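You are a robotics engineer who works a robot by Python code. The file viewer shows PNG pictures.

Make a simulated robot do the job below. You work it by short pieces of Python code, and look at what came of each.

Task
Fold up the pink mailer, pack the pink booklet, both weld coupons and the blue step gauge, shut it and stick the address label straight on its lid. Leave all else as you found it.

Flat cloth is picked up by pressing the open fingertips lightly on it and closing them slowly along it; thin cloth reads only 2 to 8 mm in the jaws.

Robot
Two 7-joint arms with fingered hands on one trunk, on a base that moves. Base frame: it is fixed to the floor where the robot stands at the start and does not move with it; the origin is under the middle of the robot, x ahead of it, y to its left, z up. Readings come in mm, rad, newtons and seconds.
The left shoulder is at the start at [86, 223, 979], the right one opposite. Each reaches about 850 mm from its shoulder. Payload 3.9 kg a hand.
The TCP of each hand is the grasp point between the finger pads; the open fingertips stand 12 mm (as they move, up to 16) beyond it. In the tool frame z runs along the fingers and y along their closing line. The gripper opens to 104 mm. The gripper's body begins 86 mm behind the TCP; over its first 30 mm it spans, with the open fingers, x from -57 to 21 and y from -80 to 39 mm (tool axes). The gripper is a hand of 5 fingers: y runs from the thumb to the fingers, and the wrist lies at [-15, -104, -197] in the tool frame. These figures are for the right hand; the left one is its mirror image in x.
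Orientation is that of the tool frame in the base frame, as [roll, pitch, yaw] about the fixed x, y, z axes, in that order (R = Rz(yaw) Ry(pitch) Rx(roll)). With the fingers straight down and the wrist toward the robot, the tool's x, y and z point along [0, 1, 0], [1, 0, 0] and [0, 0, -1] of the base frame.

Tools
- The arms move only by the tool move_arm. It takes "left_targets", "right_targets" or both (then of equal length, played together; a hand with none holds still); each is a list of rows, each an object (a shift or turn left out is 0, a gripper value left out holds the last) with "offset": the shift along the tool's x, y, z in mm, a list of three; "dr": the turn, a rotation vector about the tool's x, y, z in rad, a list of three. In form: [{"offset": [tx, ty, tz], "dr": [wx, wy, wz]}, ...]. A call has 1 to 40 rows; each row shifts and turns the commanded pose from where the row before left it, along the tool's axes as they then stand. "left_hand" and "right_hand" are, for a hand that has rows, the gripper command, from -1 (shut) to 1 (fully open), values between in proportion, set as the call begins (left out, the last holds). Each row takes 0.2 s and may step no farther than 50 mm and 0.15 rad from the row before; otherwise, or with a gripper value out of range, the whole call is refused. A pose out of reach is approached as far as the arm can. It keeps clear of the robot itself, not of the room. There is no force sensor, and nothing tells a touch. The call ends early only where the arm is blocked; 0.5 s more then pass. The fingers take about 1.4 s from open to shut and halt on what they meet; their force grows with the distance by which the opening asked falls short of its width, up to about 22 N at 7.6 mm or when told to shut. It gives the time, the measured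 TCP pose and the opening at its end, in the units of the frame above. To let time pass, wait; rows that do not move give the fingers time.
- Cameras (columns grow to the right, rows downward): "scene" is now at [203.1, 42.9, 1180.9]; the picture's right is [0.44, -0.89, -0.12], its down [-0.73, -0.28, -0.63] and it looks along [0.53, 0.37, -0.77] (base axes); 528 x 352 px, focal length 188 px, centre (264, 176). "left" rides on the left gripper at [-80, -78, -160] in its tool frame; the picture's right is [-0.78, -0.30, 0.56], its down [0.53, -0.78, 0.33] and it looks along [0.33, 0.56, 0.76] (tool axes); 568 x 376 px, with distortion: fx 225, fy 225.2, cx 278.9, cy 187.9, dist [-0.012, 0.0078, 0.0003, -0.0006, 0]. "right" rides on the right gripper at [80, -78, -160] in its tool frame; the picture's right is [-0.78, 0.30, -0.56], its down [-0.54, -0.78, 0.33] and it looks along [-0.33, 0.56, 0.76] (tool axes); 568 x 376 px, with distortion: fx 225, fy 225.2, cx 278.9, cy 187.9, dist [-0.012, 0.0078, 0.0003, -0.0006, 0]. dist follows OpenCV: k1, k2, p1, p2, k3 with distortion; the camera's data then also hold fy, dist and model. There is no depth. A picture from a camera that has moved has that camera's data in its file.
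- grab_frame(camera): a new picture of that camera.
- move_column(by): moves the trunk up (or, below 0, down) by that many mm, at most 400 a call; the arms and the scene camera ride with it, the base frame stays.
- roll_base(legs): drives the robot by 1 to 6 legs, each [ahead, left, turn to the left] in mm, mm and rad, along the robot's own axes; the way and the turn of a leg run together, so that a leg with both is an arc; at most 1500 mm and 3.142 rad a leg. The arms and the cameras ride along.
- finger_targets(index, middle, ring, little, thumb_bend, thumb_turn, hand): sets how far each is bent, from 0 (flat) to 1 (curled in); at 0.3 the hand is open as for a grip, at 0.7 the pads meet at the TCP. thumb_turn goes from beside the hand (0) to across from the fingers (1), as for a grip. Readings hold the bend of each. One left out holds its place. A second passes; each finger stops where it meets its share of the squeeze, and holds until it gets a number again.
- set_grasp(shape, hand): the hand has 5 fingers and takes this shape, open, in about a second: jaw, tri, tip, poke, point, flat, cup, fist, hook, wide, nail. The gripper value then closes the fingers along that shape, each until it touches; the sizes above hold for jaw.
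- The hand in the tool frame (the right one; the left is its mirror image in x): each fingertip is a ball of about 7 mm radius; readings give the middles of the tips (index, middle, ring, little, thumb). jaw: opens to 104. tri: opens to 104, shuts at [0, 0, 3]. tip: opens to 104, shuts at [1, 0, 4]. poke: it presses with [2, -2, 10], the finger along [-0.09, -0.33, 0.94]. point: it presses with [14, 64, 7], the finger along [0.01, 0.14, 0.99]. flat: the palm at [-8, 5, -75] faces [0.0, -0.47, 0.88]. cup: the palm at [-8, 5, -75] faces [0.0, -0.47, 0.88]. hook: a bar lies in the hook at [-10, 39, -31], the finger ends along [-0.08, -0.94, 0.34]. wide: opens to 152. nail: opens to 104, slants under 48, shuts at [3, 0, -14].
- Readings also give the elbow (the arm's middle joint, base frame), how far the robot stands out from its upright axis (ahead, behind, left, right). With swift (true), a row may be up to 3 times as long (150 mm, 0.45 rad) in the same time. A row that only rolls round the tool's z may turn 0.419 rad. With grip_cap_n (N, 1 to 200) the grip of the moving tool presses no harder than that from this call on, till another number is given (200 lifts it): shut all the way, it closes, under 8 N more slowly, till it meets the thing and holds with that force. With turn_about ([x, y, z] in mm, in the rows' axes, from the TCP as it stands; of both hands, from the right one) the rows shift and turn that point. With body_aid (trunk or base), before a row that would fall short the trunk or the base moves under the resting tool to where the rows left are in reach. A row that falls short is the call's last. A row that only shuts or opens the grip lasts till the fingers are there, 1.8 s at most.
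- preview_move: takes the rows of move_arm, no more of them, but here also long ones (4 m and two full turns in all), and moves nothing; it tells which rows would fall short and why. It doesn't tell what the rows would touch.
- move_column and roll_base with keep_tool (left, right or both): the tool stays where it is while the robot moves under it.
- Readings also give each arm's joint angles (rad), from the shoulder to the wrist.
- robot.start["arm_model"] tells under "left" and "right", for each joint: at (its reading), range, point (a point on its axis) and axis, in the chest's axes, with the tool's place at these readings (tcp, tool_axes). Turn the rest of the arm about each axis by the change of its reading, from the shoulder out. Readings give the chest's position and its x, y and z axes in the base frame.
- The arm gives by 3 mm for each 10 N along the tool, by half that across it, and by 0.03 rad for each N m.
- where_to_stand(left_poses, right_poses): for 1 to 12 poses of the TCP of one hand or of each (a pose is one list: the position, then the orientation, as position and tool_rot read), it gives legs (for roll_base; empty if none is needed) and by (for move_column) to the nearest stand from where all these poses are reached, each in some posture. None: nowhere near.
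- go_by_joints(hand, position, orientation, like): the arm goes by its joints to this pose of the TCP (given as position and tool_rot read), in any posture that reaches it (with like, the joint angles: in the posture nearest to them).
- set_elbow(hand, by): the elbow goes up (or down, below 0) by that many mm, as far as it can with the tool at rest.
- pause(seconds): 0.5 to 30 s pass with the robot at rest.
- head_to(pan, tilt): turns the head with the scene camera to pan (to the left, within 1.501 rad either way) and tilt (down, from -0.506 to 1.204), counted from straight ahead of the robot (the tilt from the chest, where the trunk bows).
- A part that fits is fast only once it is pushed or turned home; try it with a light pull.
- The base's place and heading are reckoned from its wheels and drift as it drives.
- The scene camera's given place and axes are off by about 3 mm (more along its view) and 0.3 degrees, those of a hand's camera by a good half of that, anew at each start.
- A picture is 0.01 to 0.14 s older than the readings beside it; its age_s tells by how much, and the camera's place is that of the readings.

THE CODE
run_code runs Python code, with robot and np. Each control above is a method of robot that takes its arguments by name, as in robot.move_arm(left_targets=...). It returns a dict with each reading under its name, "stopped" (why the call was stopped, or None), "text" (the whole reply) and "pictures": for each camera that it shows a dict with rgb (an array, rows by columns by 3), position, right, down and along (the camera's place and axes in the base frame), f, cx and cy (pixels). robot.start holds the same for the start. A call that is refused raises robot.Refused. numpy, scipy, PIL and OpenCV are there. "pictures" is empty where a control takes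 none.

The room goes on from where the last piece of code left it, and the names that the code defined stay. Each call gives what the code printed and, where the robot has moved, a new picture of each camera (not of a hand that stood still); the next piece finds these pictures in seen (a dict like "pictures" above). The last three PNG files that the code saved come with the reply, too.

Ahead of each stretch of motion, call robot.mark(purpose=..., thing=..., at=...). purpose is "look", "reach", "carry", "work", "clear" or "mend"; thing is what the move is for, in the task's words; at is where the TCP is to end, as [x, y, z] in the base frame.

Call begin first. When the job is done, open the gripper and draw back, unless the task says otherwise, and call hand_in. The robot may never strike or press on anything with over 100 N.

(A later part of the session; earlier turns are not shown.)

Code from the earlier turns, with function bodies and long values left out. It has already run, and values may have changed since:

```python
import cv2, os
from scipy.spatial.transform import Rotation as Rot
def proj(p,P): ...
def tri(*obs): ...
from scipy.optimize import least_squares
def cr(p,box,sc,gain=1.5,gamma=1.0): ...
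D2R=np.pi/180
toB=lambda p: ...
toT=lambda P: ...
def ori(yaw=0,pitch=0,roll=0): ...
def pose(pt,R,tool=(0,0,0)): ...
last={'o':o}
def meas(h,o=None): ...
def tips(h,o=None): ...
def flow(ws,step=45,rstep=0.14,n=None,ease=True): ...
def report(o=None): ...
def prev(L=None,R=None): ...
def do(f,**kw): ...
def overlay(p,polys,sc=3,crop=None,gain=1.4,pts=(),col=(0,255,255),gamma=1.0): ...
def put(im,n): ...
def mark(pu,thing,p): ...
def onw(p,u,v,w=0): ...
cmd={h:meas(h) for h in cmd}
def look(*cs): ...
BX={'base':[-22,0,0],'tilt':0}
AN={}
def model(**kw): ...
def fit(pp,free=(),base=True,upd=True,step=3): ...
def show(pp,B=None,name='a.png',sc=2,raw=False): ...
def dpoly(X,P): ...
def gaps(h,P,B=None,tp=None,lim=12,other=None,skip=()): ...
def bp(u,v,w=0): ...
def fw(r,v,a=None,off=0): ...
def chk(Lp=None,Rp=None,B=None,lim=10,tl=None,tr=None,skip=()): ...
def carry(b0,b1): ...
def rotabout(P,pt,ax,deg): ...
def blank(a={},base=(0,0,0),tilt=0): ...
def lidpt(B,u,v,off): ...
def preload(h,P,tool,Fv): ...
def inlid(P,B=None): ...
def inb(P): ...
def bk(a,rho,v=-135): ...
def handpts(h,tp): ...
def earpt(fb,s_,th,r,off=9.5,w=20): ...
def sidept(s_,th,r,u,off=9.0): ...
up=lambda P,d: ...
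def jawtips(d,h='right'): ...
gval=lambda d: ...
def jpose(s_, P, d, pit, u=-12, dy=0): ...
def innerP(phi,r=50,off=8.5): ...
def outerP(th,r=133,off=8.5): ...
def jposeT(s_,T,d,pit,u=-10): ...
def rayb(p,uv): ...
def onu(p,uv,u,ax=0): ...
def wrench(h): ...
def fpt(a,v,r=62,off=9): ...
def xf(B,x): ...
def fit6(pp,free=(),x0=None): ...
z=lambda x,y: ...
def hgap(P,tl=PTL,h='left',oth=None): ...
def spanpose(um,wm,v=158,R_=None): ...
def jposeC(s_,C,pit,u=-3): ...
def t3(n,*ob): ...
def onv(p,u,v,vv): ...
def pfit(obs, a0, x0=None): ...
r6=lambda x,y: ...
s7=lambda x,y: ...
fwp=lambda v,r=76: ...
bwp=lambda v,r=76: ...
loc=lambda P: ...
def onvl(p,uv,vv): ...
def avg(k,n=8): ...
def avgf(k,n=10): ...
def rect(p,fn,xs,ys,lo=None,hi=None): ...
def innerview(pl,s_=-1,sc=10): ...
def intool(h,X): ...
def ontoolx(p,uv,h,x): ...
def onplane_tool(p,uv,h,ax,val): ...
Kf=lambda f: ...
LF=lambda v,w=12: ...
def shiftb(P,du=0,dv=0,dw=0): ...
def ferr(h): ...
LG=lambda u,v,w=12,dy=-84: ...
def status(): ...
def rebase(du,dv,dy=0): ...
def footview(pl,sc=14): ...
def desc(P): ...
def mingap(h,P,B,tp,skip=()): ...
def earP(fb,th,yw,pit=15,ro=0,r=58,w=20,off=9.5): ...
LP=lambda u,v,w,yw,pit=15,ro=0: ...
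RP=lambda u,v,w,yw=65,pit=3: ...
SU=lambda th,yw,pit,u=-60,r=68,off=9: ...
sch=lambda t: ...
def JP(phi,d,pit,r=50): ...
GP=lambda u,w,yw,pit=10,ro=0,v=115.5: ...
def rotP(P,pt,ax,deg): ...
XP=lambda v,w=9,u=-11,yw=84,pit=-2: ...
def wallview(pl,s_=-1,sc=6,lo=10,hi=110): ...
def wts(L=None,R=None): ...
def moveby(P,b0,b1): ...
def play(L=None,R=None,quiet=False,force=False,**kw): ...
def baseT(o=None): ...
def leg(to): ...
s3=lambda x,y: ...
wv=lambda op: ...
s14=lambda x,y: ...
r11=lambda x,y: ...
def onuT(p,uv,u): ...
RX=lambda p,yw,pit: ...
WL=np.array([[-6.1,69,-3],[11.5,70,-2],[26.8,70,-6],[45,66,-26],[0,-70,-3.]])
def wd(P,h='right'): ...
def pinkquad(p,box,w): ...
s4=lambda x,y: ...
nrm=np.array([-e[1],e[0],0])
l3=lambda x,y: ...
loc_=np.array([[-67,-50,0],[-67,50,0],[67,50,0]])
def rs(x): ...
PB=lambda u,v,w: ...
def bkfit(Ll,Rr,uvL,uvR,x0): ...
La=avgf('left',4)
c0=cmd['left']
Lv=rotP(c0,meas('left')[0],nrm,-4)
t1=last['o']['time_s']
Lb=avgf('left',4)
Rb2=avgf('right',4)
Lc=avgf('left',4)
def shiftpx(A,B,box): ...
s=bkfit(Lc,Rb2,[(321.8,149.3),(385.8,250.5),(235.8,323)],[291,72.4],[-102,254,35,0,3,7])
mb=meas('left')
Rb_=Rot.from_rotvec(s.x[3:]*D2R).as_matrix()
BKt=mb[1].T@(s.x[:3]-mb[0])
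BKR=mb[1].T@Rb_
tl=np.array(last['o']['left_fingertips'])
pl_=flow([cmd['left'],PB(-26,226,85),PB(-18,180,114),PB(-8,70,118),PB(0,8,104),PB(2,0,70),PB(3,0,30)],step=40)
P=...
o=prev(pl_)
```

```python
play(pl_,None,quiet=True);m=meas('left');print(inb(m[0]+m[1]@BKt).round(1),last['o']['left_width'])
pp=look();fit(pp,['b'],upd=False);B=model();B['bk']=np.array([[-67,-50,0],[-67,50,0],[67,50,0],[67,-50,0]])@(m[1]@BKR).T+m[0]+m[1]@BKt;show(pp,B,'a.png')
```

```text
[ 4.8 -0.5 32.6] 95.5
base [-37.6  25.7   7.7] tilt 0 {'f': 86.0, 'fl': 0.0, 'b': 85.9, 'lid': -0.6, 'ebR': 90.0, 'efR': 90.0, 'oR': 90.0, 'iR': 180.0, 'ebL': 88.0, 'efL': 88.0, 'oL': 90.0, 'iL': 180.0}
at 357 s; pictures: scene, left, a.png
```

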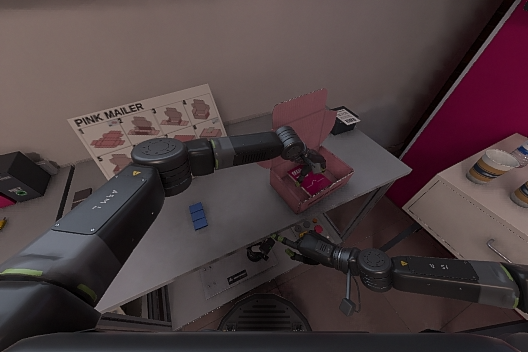

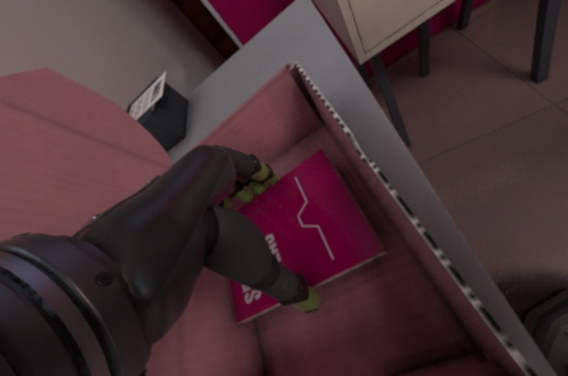

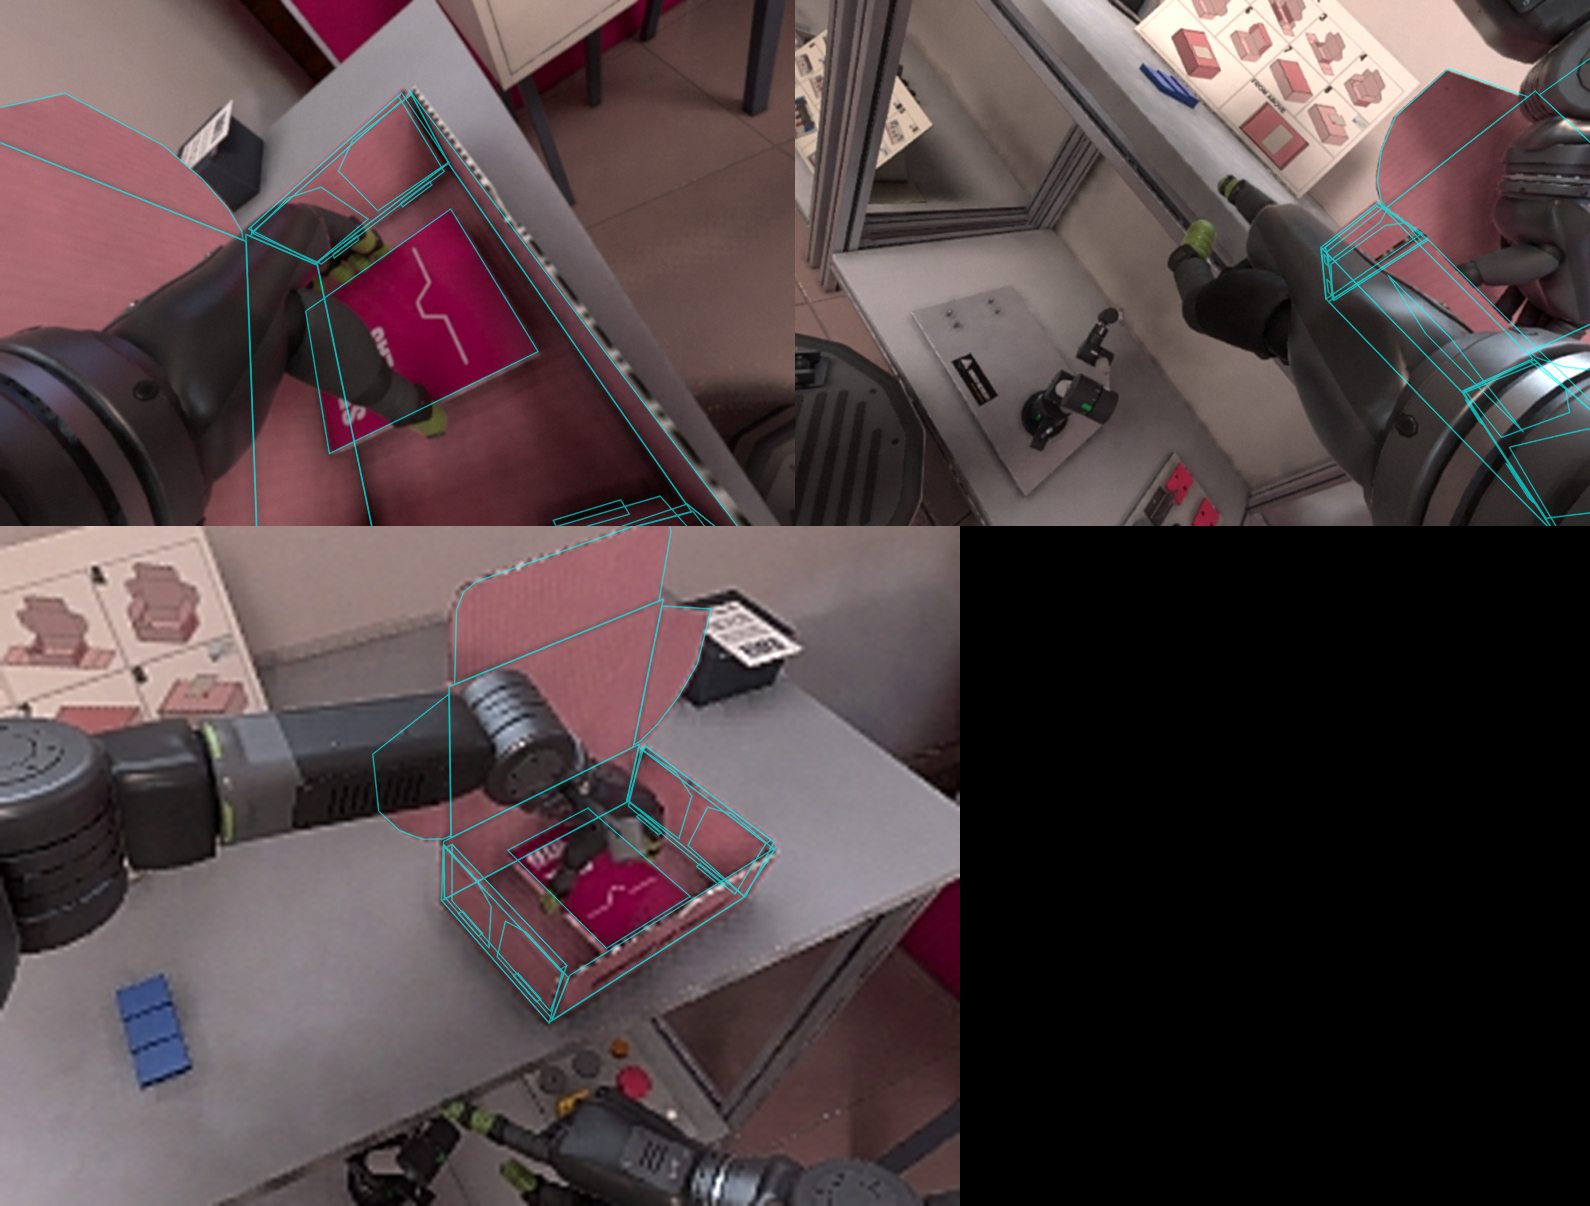

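```python
P0=PB(1.5,0,9.5)
mark('carry','pink booklet',P0);play([PB(2,0,19),P0],None,quiet=True);m=meas('left');print(inb(m[0]+m[1]@BKt).round(1),[inb(t).round(1) for t in tips('left')])
LH=(np.array([-85.,235,150]),ori(-75,0))
mark('clear','pink booklet',LH);play([P0],None,left_hand=wv(116),quiet=True)
pl_=flow([P0,up(P0,75),(up(P0,125)[0]+[-18,50,0],ori(-80,0)),LH],step=45)
chk(pl_,None,model(),8,tl=WL);play(pl_,None,quiet=True)
pp=look();fit(pp,['b']);show(pp,None,'a.png',raw=True)
Ss=avgf('scene');put(cr(Ss,(60,178,105,222),20,2.0),'b.png')
```

```text
[ 3.7 -0.2 12.9] [array([ -8.5, -54. ,  10.4]), array([  7.7, -55.1,  10.2]), array([ 23.8, -54.5,  14.1]), array([ 40.3, -48.8,  27.4]), array([-1.2, 57.6,  8.7])]
base [-36.2  27.8   7.9] tilt 0 {'f': 86.0, 'fl': 0.0, 'b': 86.6, 'lid': -0.6, 'ebR': 90.0, 'efR': 90.0, 'oR': 90.0, 'iR': 180.0, 'ebL': 88.0, 'efL': 88.0, 'oL': 90.0, 'iL': 180.0}
at 361 s; pictures: scene, left, a.png, b.png
```

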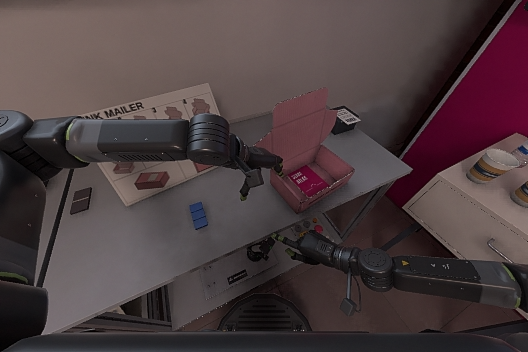

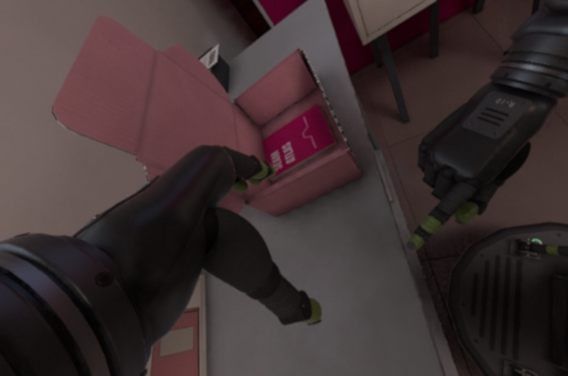

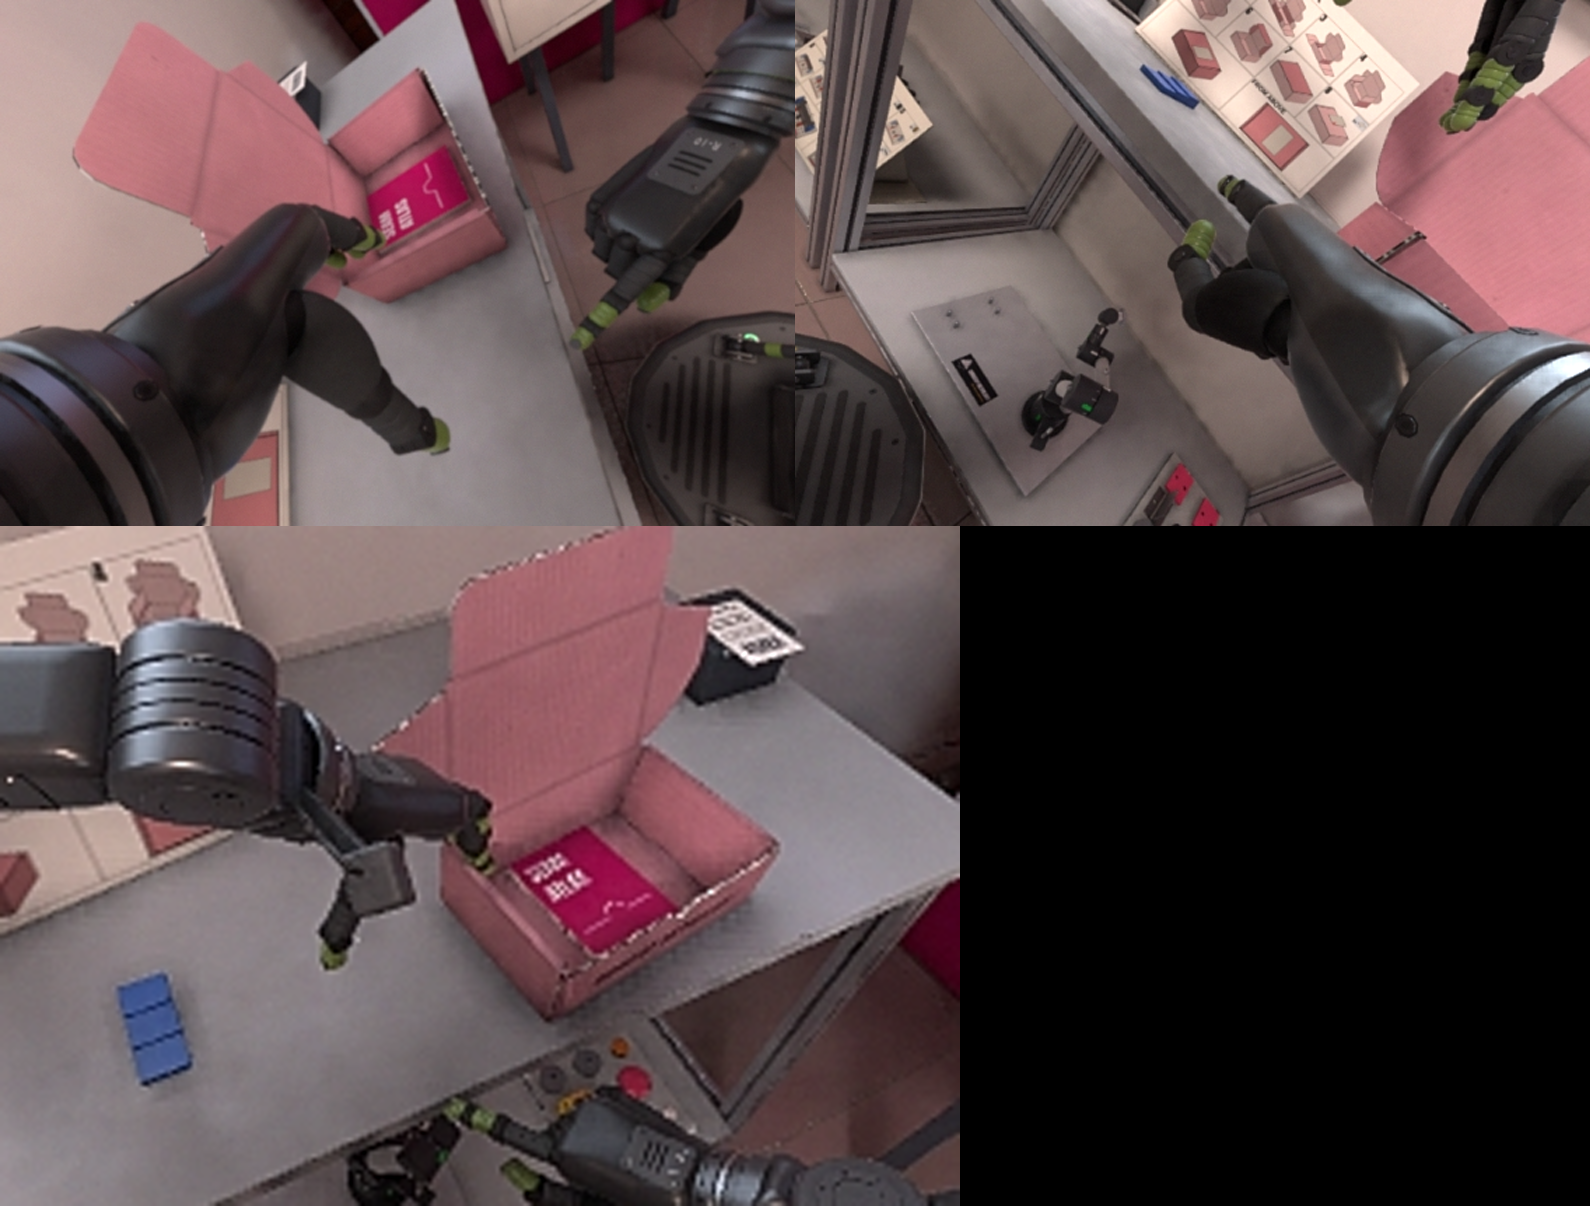

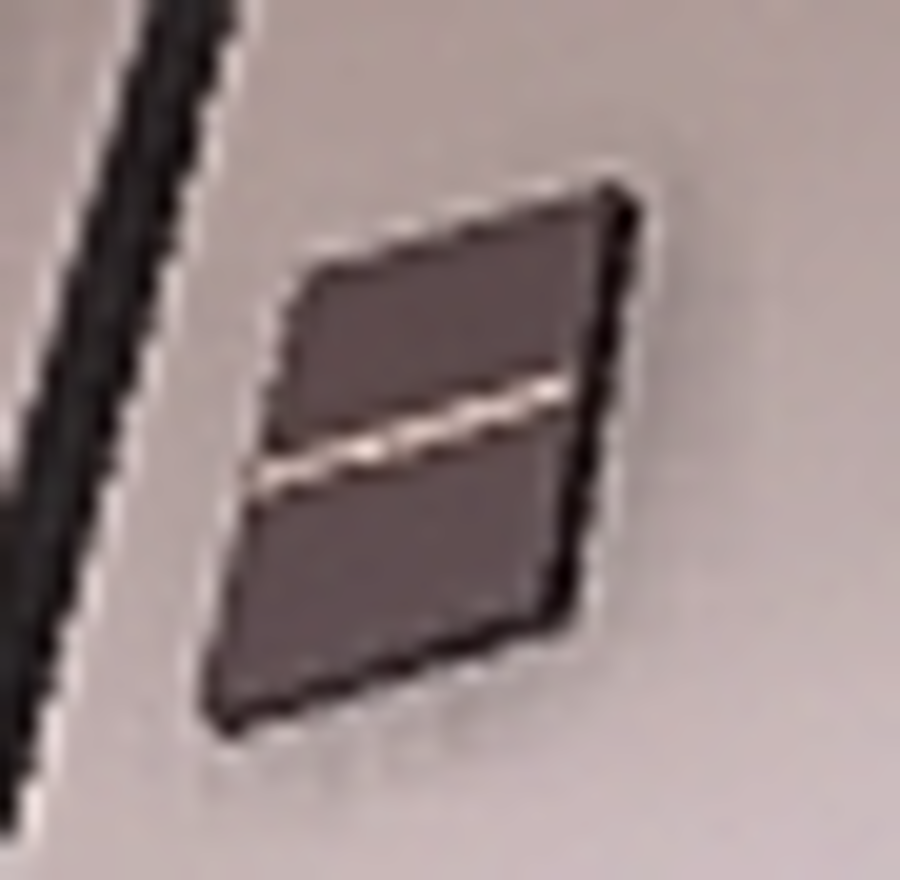

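```python
import inspect
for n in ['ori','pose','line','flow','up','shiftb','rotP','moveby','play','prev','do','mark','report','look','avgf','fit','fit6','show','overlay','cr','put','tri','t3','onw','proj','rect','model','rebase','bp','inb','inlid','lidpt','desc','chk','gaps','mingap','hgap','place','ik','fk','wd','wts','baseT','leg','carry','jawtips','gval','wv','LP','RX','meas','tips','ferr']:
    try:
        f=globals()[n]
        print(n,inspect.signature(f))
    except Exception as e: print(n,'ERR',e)
print(baseT())
print(last['o'].keys())
print(cmd)
print(AN); print(BX)
S=robot.grab_frame(camera='scene')['pictures']['scene']
from PIL import Image
Image.fromarray(S['rgb']).resize((1584,1056),Image.LANCZOS).save('s.png')
```

```text
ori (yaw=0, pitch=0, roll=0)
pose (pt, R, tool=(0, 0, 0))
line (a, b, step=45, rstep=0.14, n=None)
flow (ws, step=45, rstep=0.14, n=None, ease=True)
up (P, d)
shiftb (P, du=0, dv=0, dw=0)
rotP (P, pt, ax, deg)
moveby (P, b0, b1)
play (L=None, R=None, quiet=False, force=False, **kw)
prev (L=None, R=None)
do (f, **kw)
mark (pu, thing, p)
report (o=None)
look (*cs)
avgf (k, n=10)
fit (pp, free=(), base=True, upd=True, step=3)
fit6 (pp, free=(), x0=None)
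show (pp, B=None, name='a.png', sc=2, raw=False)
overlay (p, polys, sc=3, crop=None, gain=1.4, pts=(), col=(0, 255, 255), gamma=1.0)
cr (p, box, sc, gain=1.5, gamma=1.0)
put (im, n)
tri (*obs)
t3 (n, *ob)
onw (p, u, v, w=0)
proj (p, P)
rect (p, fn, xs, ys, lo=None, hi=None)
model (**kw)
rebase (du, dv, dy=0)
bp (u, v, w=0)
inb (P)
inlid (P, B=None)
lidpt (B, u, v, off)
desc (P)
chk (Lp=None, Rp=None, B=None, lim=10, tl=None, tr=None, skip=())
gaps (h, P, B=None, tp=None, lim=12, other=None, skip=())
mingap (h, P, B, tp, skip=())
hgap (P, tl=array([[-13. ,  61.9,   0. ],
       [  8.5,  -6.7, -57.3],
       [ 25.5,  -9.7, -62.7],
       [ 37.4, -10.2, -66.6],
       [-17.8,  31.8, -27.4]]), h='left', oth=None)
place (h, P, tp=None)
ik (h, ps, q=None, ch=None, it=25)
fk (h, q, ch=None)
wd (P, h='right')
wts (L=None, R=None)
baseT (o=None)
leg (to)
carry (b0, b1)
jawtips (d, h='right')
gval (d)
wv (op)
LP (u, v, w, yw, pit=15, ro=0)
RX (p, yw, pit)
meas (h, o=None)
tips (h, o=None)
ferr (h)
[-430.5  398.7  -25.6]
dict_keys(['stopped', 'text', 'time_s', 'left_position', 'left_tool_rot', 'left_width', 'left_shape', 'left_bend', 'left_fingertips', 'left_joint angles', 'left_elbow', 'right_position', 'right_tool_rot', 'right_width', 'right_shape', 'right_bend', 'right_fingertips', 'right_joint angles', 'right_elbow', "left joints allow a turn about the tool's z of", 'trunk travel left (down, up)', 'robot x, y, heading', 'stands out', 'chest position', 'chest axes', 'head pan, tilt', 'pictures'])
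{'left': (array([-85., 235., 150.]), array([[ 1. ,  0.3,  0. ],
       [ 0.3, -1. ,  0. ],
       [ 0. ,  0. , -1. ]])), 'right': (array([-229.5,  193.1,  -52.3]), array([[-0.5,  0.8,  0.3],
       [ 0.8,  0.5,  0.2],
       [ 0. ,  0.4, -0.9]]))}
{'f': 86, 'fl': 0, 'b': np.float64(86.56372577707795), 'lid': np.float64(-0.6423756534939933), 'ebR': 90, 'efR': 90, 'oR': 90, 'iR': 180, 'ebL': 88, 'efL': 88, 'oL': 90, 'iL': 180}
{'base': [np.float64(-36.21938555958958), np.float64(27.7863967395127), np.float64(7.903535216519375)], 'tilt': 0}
at 361 s; pictures: s.png
```

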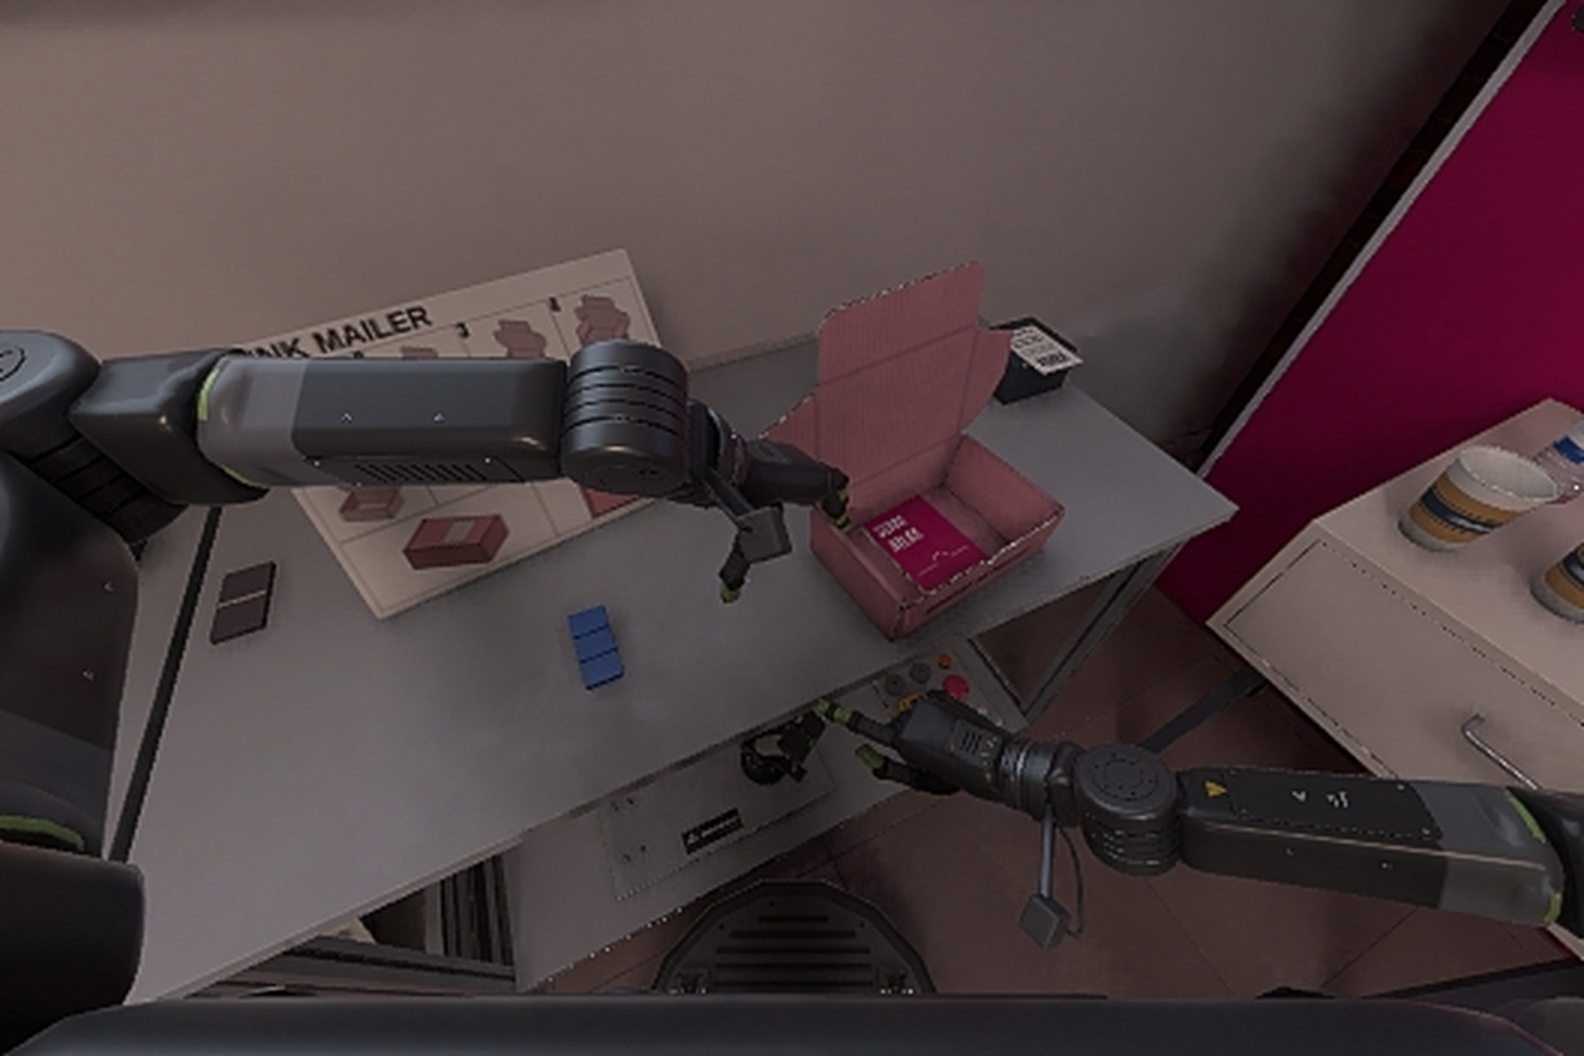

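```python
Ss=avgf('scene',12)
c=lambda x,y:(60+x/20-0.5,178+y/20-0.5)
for nm,(x,y) in dict(BL=(300,270),BR=(605,185),FR=(545,590),FL=(205,700)).items():
    print(nm,[onw(Ss,*c(x,y),w).round(1) for w in (4,7)])
for nm,(x,y) in dict(FR=(572,622),FL=(230,738)).items():
    print('bot',nm,onw(Ss,*c(x,y),-2.5).round(1))
put(cr(Ss,(60,178,105,222),20,2.0),'a.png')
put(cr(Ss,(180,192,220,236),20,2.0),'b.png')
print(ori(0).round(2)); print(ori(-90).round(2)); print(ori(0,20).round(2)); print(ori(0,0,20).round(2))
print(last['text'])
```

```text
BL [array([296. , 814.9,   4. ]), array([292.4, 812.4,   7. ])]
BR [array([294.5, 767.2,   4. ]), array([290.9, 765. ,   7. ])]
FR [array([198.4, 766.3,   4. ]), array([195.3, 764.2,   7. ])]
FL [array([198.3, 814.7,   4. ]), array([195.2, 812.2,   7. ])]
bot FR [195.7 766.1  -2.5]
bot FL [194.6 814.9  -2.5]
[[ 0.  1.  0.]
 [ 1.  0.  0.]
 [ 0.  0. -1.]]
[[ 1.  0.  0.]
 [ 0. -1.  0.]
 [ 0.  0. -1.]]
[[ 0.   0.9  0.3]
 [ 1.   0.   0. ]
 [ 0.   0.3 -0.9]]
[[ 0.   1.   0. ]
 [ 0.9  0.   0.3]
 [ 0.3  0.  -0.9]]
Traceback (most recent call last):
  File "code210", line 10, in <module>
    print(last['text'])
          ~~~~^^^^^^^^
KeyError: 'text'
at 361 s; pictures: a.png, b.png
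```

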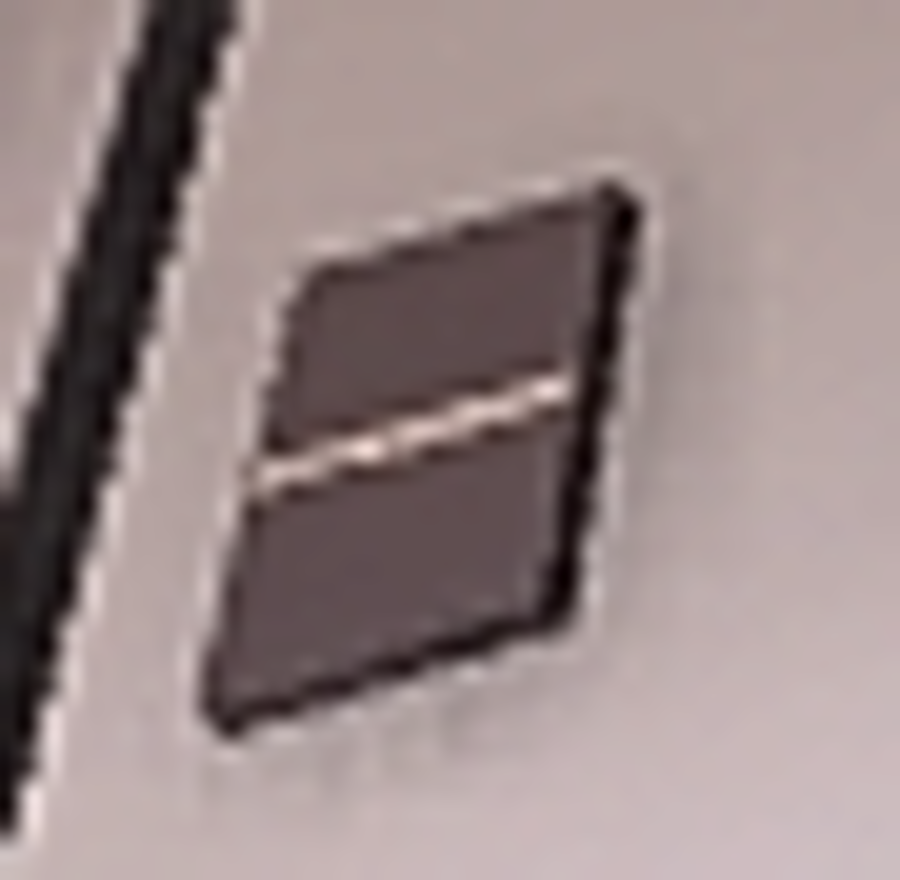

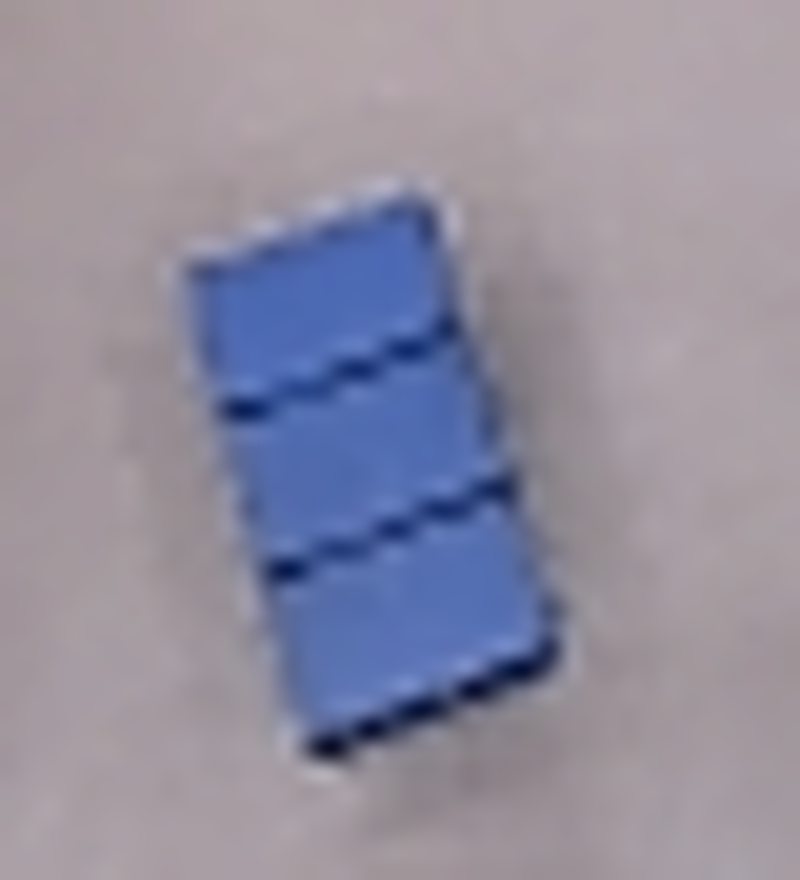

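```python
g=Ss['rgb'].astype(float).mean(2)
for r in (180,195,210,225,250):
    row=g[r,35:85]; i=np.argmin(row); 
    # right boundary of dark band
    th=(row[i]+np.median(row[i+4:i+7]))/2
    j=i
    while row[j]<th: j+=1
    xr=35+j-1+(th-row[j-1])/(row[j]-row[j-1])
    j=i
    while j>0 and row[j]<th: j-=1
    xl=35+j+(th-row[j])/(row[j+1]-row[j]+1e-9)
    print(r,onw(Ss,xr,r,-2.5).round(1),onw(Ss,xl,r,-2.5).round(1))
print(jawtips(78,'left').round(1)); print(jawtips(64,'left').round(1)); print(gval(78),gval(82))
print(leg((-440,520,-50)))
print(last['o']['text'])
```

```text
180 [415.4 931.2  -2.5] [421.6 944.1  -2.5]
195 [295.3 843.5  -2.5] [302.5 858.4  -2.5]
210 [227.1 844.   -2.5] [234.4 859.1  -2.5]
225 [166.6 844.4  -2.5] [173.6 859.   -2.5]
250 [ 80.  846.   -2.5] [ 87.3 861.   -2.5]
[[ -6.   38.5   3.4]
 [ 11.   38.5   4. ]
 [ 27.6  39.5   0. ]
 [ 42.6  38.5 -16.2]
 [ -0.  -39.5   2.4]]
[[ -6.   31.5   3.5]
 [ 11.   31.5   4. ]
 [ 27.5  32.5   0. ]
 [ 42.5  32.1 -15.3]
 [ -0.  -32.5   2.5]]
0.21153846153846145 0.28846153846153855
[-82.4430209819477, 90.73621477015293, -0.42649454892875444]
time_s: 361.2
left_position: [339.3, 334.4, 1032.5]
left_tool_rot: [3.134, 0.002, 0.626]
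left_width: 112.7
left_shape: wide
left_bend: [0.27, 0.27, 0.26, 0.24, 0.15, 0.97]
left_fingertips: [[-6.5, 62.3, 1.3], [11.1, 64.3, 1.1], [27.8, 64.4, -2.8], [42.4, 61.8, -23.3], [-0.5, -65.4, -2.0]]
left_joint angles: [1.62, 0.607, -1.614, 2.129, 1.143, -1.033, 0.787]
left_elbow: [278.0, 731.0, 1238.0]
right_position: [217.6, 242.2, 831.3]
right_tool_rot: [2.721, 0.0, 2.498]
right_width: 47.2
right_shape: fingers
right_bend: [0.0, 1.0, 1.0, 1.0, 1.0, 0.82]
right_fingertips: [[12.5, 96.2, -24.6], [-10.2, -6.9, -57.1], [-25.5, -10.0, -61.8], [-35.9, -9.8, -67.1], [21.7, 36.6, -35.3]]
right_joint angles: [0.702, 1.141, -1.681, 2.22, -0.576, -0.284, 1.375]
right_elbow: [23.8, -159.3, 1110.0]
left joints allow a turn about the tool's z of: [3.491, -2.269]
trunk travel left (down, up): [-347.0, 45.0]
robot x, y, heading: [-45.5, 361.5, -0.08]
stands out: [469.0, 339.0, 455.0, 580.0]
chest position: [-71.9, 364.1, 1229.9]
chest axes: [[0.9969, -0.078, -0.0097], [0.078, 0.997, 0.0005], [0.0096, -0.0013, 1.0]]
head pan, tilt: [0.002, 0.852]
at 361 s; pictures: none, as the robot has not moved
```

```python
GP=pose((245,790,9),ori(-90))
mark('reach','left weld coupon',GP)
b0=last['o']['robot x, y, heading'];do('roll_base',legs=[leg((-440,520,-50))]);carry(b0,last['o']['robot x, y, heading'])
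print(baseT()); report()
print(wd(GP,'left'), wd(pose(bp(0,37,30),ori(-82)),'left'))
```

```text
[-437.4  522.1  -50.4]
left tcp [-195.4  223.1  149.4] err [-2.9 -5.5 -0.6] rot err 0.006 w 112.7 elbow [ 51.1 545.5 358.2] q [1.62, 0.606, -1.614, 2.126, 1.145, -1.035, 0.785]
right tcp [-344.4  246.2  -50.9] err [-3.2 -5.   1.4] rot err 0.005 w 47.2 elbow [-766.5  107.7  228. ] q [0.702, 1.141, -1.681, 2.22, -0.576, -0.284, 1.375]
t 363.0 stopped None []
595 543
at 363 s; pictures: scene, right, left
```

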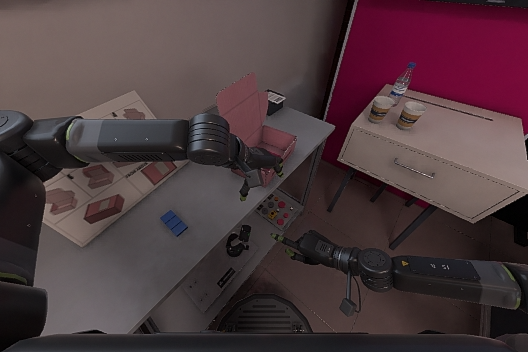

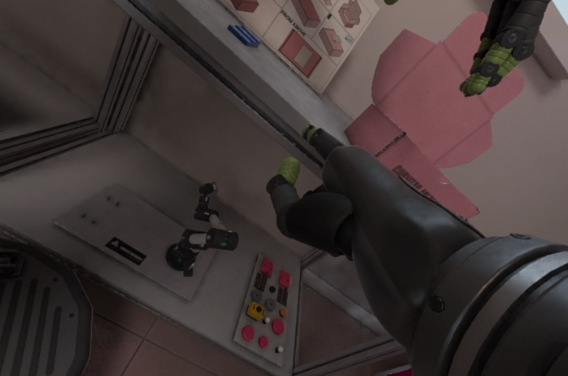

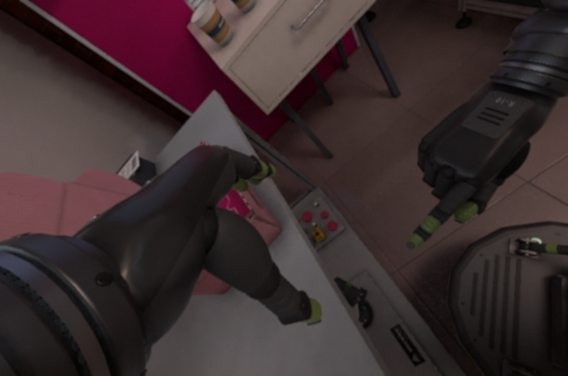

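```python
do('set_grasp',shape='jaw',hand='left'); report()
P0=cmd['left']
ws=[P0,pose((-40,390,135),ori(-95)),pose((45,610,115),ori(-92)),pose((120,765,90),ori(-90)),pose((225,790,62),ori(-90)),pose((245,790,45),ori(-90))]
L=flow(ws,46)
print(len(L),[wd(p,'left') for p in L]); print(prev(L))
```

```text
left tcp [-194.   224.8  149. ] err [-1.5 -3.8 -1. ] rot err 0.006 w 97.8 elbow [ 51.1 545.5 358.2] q [1.62, 0.606, -1.614, 2.126, 1.145, -1.035, 0.785]
right tcp [-343.1  246.8  -51.1] err [-1.9 -4.3  1.2] rot err 0.005 w 47.2 elbow [-766.5  107.7  228. ] q [0.702, 1.141, -1.681, 2.22, -0.576, -0.284, 1.375]
t 363.9 stopped None []
20 [331, 319, 309, 303, 298, 294, 292, 292, 296, 304, 319, 339, 364, 393, 425, 455, 490, 533, 570, 586]
every row is in reach
left fingertips at the last pose, as now bent (base frame): [[464.0, 905.0, 919.0], [479.0, 911.0, 918.0], [495.0, 915.0, 922.0], [509.0, 923.0, 942.0], [427.0, 1017.0, 920.0]]
{'stopped': None, 'text': 'every row is in reach\nleft fingertips at the last pose, as now bent (base frame): [[464.0, 905.0, 919.0], [479.0, 911.0, 918.0], [495.0, 915.0, 922.0], [509.0, 923.0, 942.0], [427.0, 1017.0, 920.0]]', 'every row is in reach': '', 'left fingertips at the last pose, as now bent (base frame)': [[464.0, 905.0, 919.0], [479.0, 911.0, 918.0], [495.0, 915.0, 922.0], [509.0, 923.0, 942.0], [427.0, 1017.0, 920.0]], 'pictures': {}}
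at 364 s; pictures: scene, left
```

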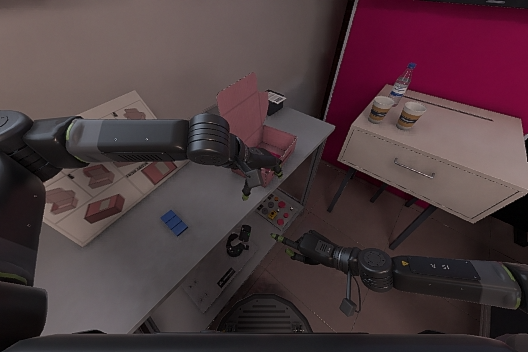

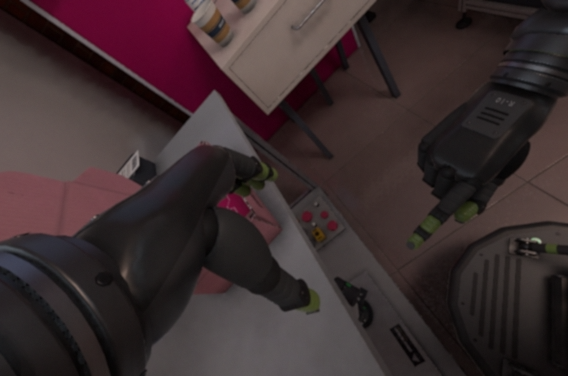

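```python
play(L,None,left_hand=gval(84),grip_cap_n=10)
print(tips('left').round(1))
pl=avgf('left',6)
cp=np.array([[195,765,5.5],[295,765,5.5],[295,815,5.5],[195,815,5.5],[195,765,5.5]])
put(overlay(pl,[cp],sc=3,gain=1.6),'a.png')
```

```text
left tcp [245.7 785.5  38.9] err [ 0.7 -4.5 -6.1] rot err 0.008 w 68.8 elbow [-25.3 880.1 325.6] q [1.798, 1.716, -2.168, 0.908, 2.47, -1.299, -1.735]
right tcp [-344.6  249.3  -51.1] err [-3.4 -1.9  1.2] rot err 0.004 w 47.2 elbow [-767.4  108.8  227.7] q [0.707, 1.147, -1.682, 2.227, -0.569, -0.286, 1.372]
t 370.5 stopped None ["left joints allow a turn about the tool's z of: [0.698, -1.047]"]
[[240.3 743.   36. ]
 [256.5 743.2  35.9]
 [272.4 744.   39.1]
 [288.5 741.7  52.2]
 [245.  827.8  35.9]]
at 371 s; pictures: scene, left, a.png
```

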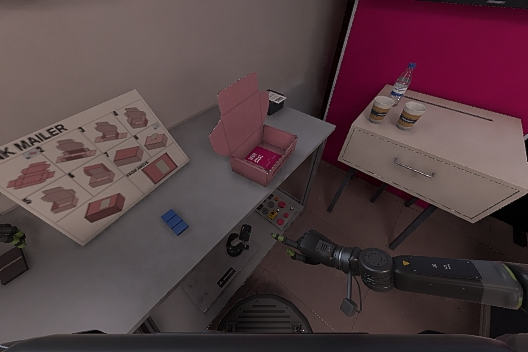

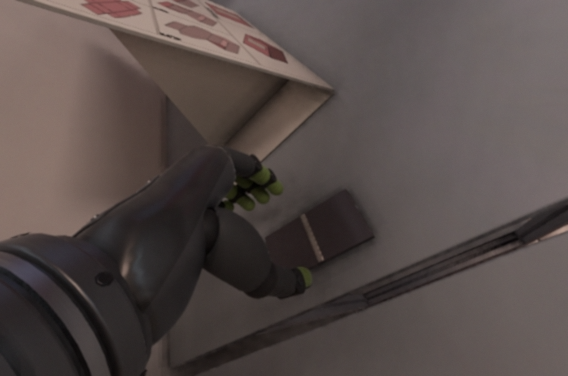

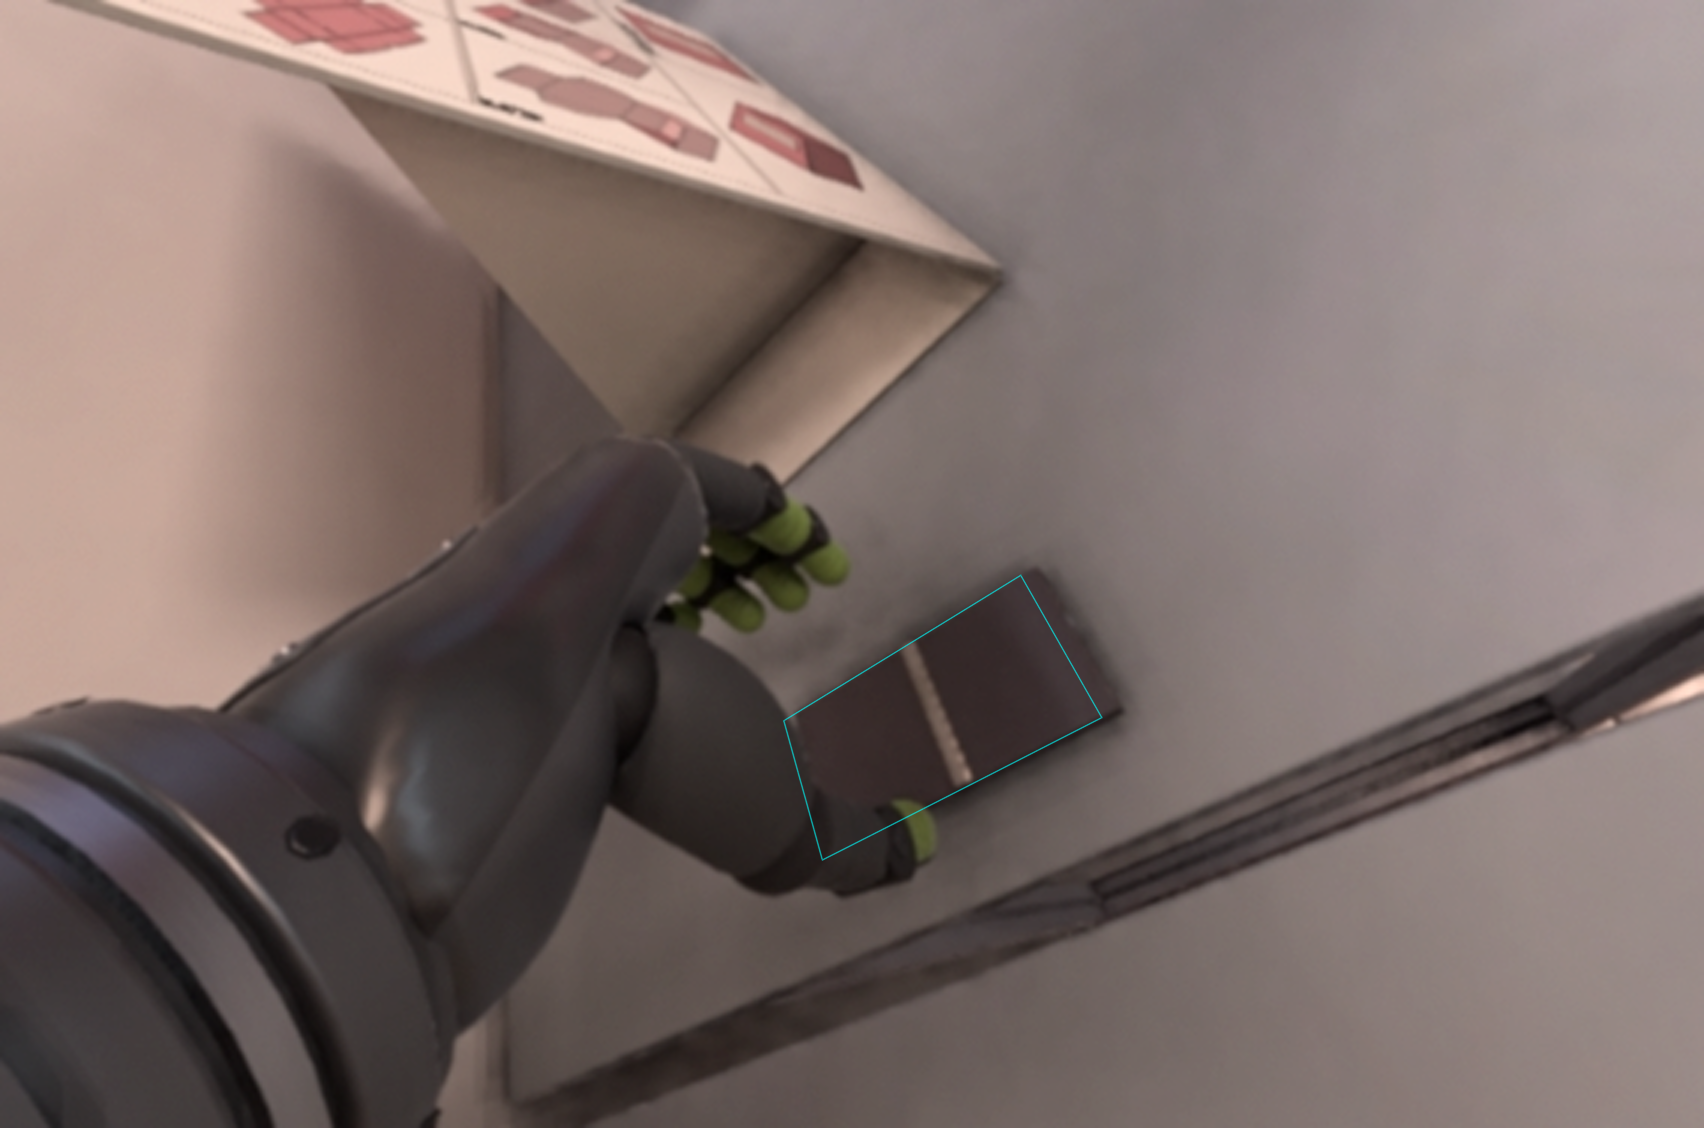

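```python
o=robot.grab_frame(camera='left'); print(meas('left',o)[0].round(1), cmd['left'][0], tips('left',o).round(1))
put(cr(pl,(290,180,390,280),10,2.5),'a.png')
```

```text
Traceback (most recent call last):
  File "code215", line 1, in <module>
    o=robot.grab_frame(camera='left'); print(meas('left',o)[0].round(1), cmd['left'][0], tips('left',o).round(1))
                                             ~~~~^^^^^^^^^^
  File "code12", line 16, in meas
    return (toT(o[h+'_position']),F.R.T@Rot.from_euler('xyz',o[h+'_tool_rot']).as_matrix())
                ~^^^^^^^^^^^^^^^
KeyError: 'left_position'
at 371 s; pictures: none, as the robot has not moved
```

```python
print(o.keys()); p=o['pictures']['left']; print(p.keys())
Rm=meas('left')[1]
print(toT(p['position'])-Rm@np.array([-80,-78,-160]), meas('left')[0])
put(cr(pl,(290,180,390,280),10,2.5),'a.png')
```

```text
dict_keys(['stopped', 'text', 'taken', 'pictures'])
dict_keys(['position', 'right', 'down', 'along', 'f', 'cx', 'cy', 'fy', 'dist', 'model', 'age_s', 'rgb'])
[247.2 785.   41.1] [245.7 785.5  38.9]
at 371 s; pictures: a.png
```

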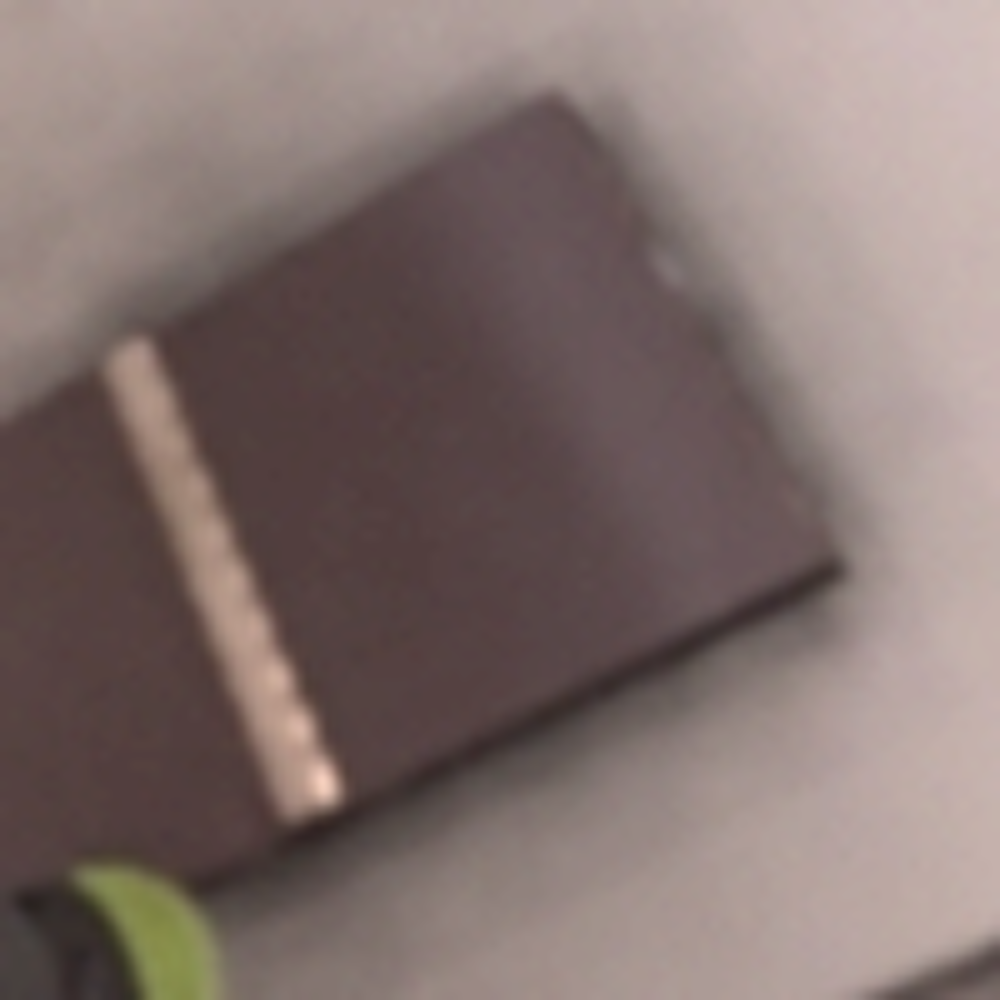

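```python
c2=lambda x,y:(290+x/10-0.5,180+y/10-0.5)
for nm,(x,y) in dict(FR=(555,88),FLt=(835,552),FLb=(848,575),b1=(128,345),b2=(315,812)).items():
    print(nm,[onw(pl,*c2(x,y),w).round(1) for w in (-2.5,3,5.5,8)])
print(toT(tri((pl,*c2(555,88)),(Ss,*c(545,590)))[0]) if isinstance(tri((pl,*c2(555,88)),(Ss,*c(545,590))),tuple) else toT(tri((pl,*c2(555,88)),(Ss,*c(545,590)))))
t3('FLt',(pl,*c2(835,552)),(Ss,*c(205,700)))
t3('FLb',(pl,*c2(848,575)),(Ss,*c(230,738)))
t3('b1',(pl,*c2(128,345)),(Ss,*c(572,383)))
t3('b2',(pl,*c2(315,812)),(Ss,*c(250,480)))
```

```text
FR [array([190.5, 760.4,  -2.5]), array([189.9, 763.2,   3. ]), array([189.6, 764.5,   5.5]), array([189.3, 765.8,   8. ])]
FLt [array([190.1, 811.8,  -2.5]), array([189.5, 813.2,   3. ]), array([189.2, 813.9,   5.5]), array([188.9, 814.5,   8. ])]
FLb [array([190.1, 813.9,  -2.5]), array([189.5, 815.3,   3. ]), array([189.2, 816. ,   5.5]), array([189. , 816.6,   8. ])]
b1 [array([242. , 759.8,  -2.5]), array([240. , 762.6,   3. ]), array([239.1, 763.9,   5.5]), array([238.2, 765.2,   8. ])]
b2 [array([242.8, 811.2,  -2.5]), array([240.8, 812.7,   3. ]), array([239.9, 813.3,   5.5]), array([238.9, 814. ,   8. ])]
[191.3 764.    8.2]
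FLt [333.1 746.    8.1] [2.9 2.9]
FLb [333.  747.1  -0.2] [1.3 1.3]
b1 [374.2 691.7   8.2] [1.3 1.3]
b2 [382.1 739.5   7.4] [1.6 1.6]
at 371 s; pictures: none, as the robot has not moved
```

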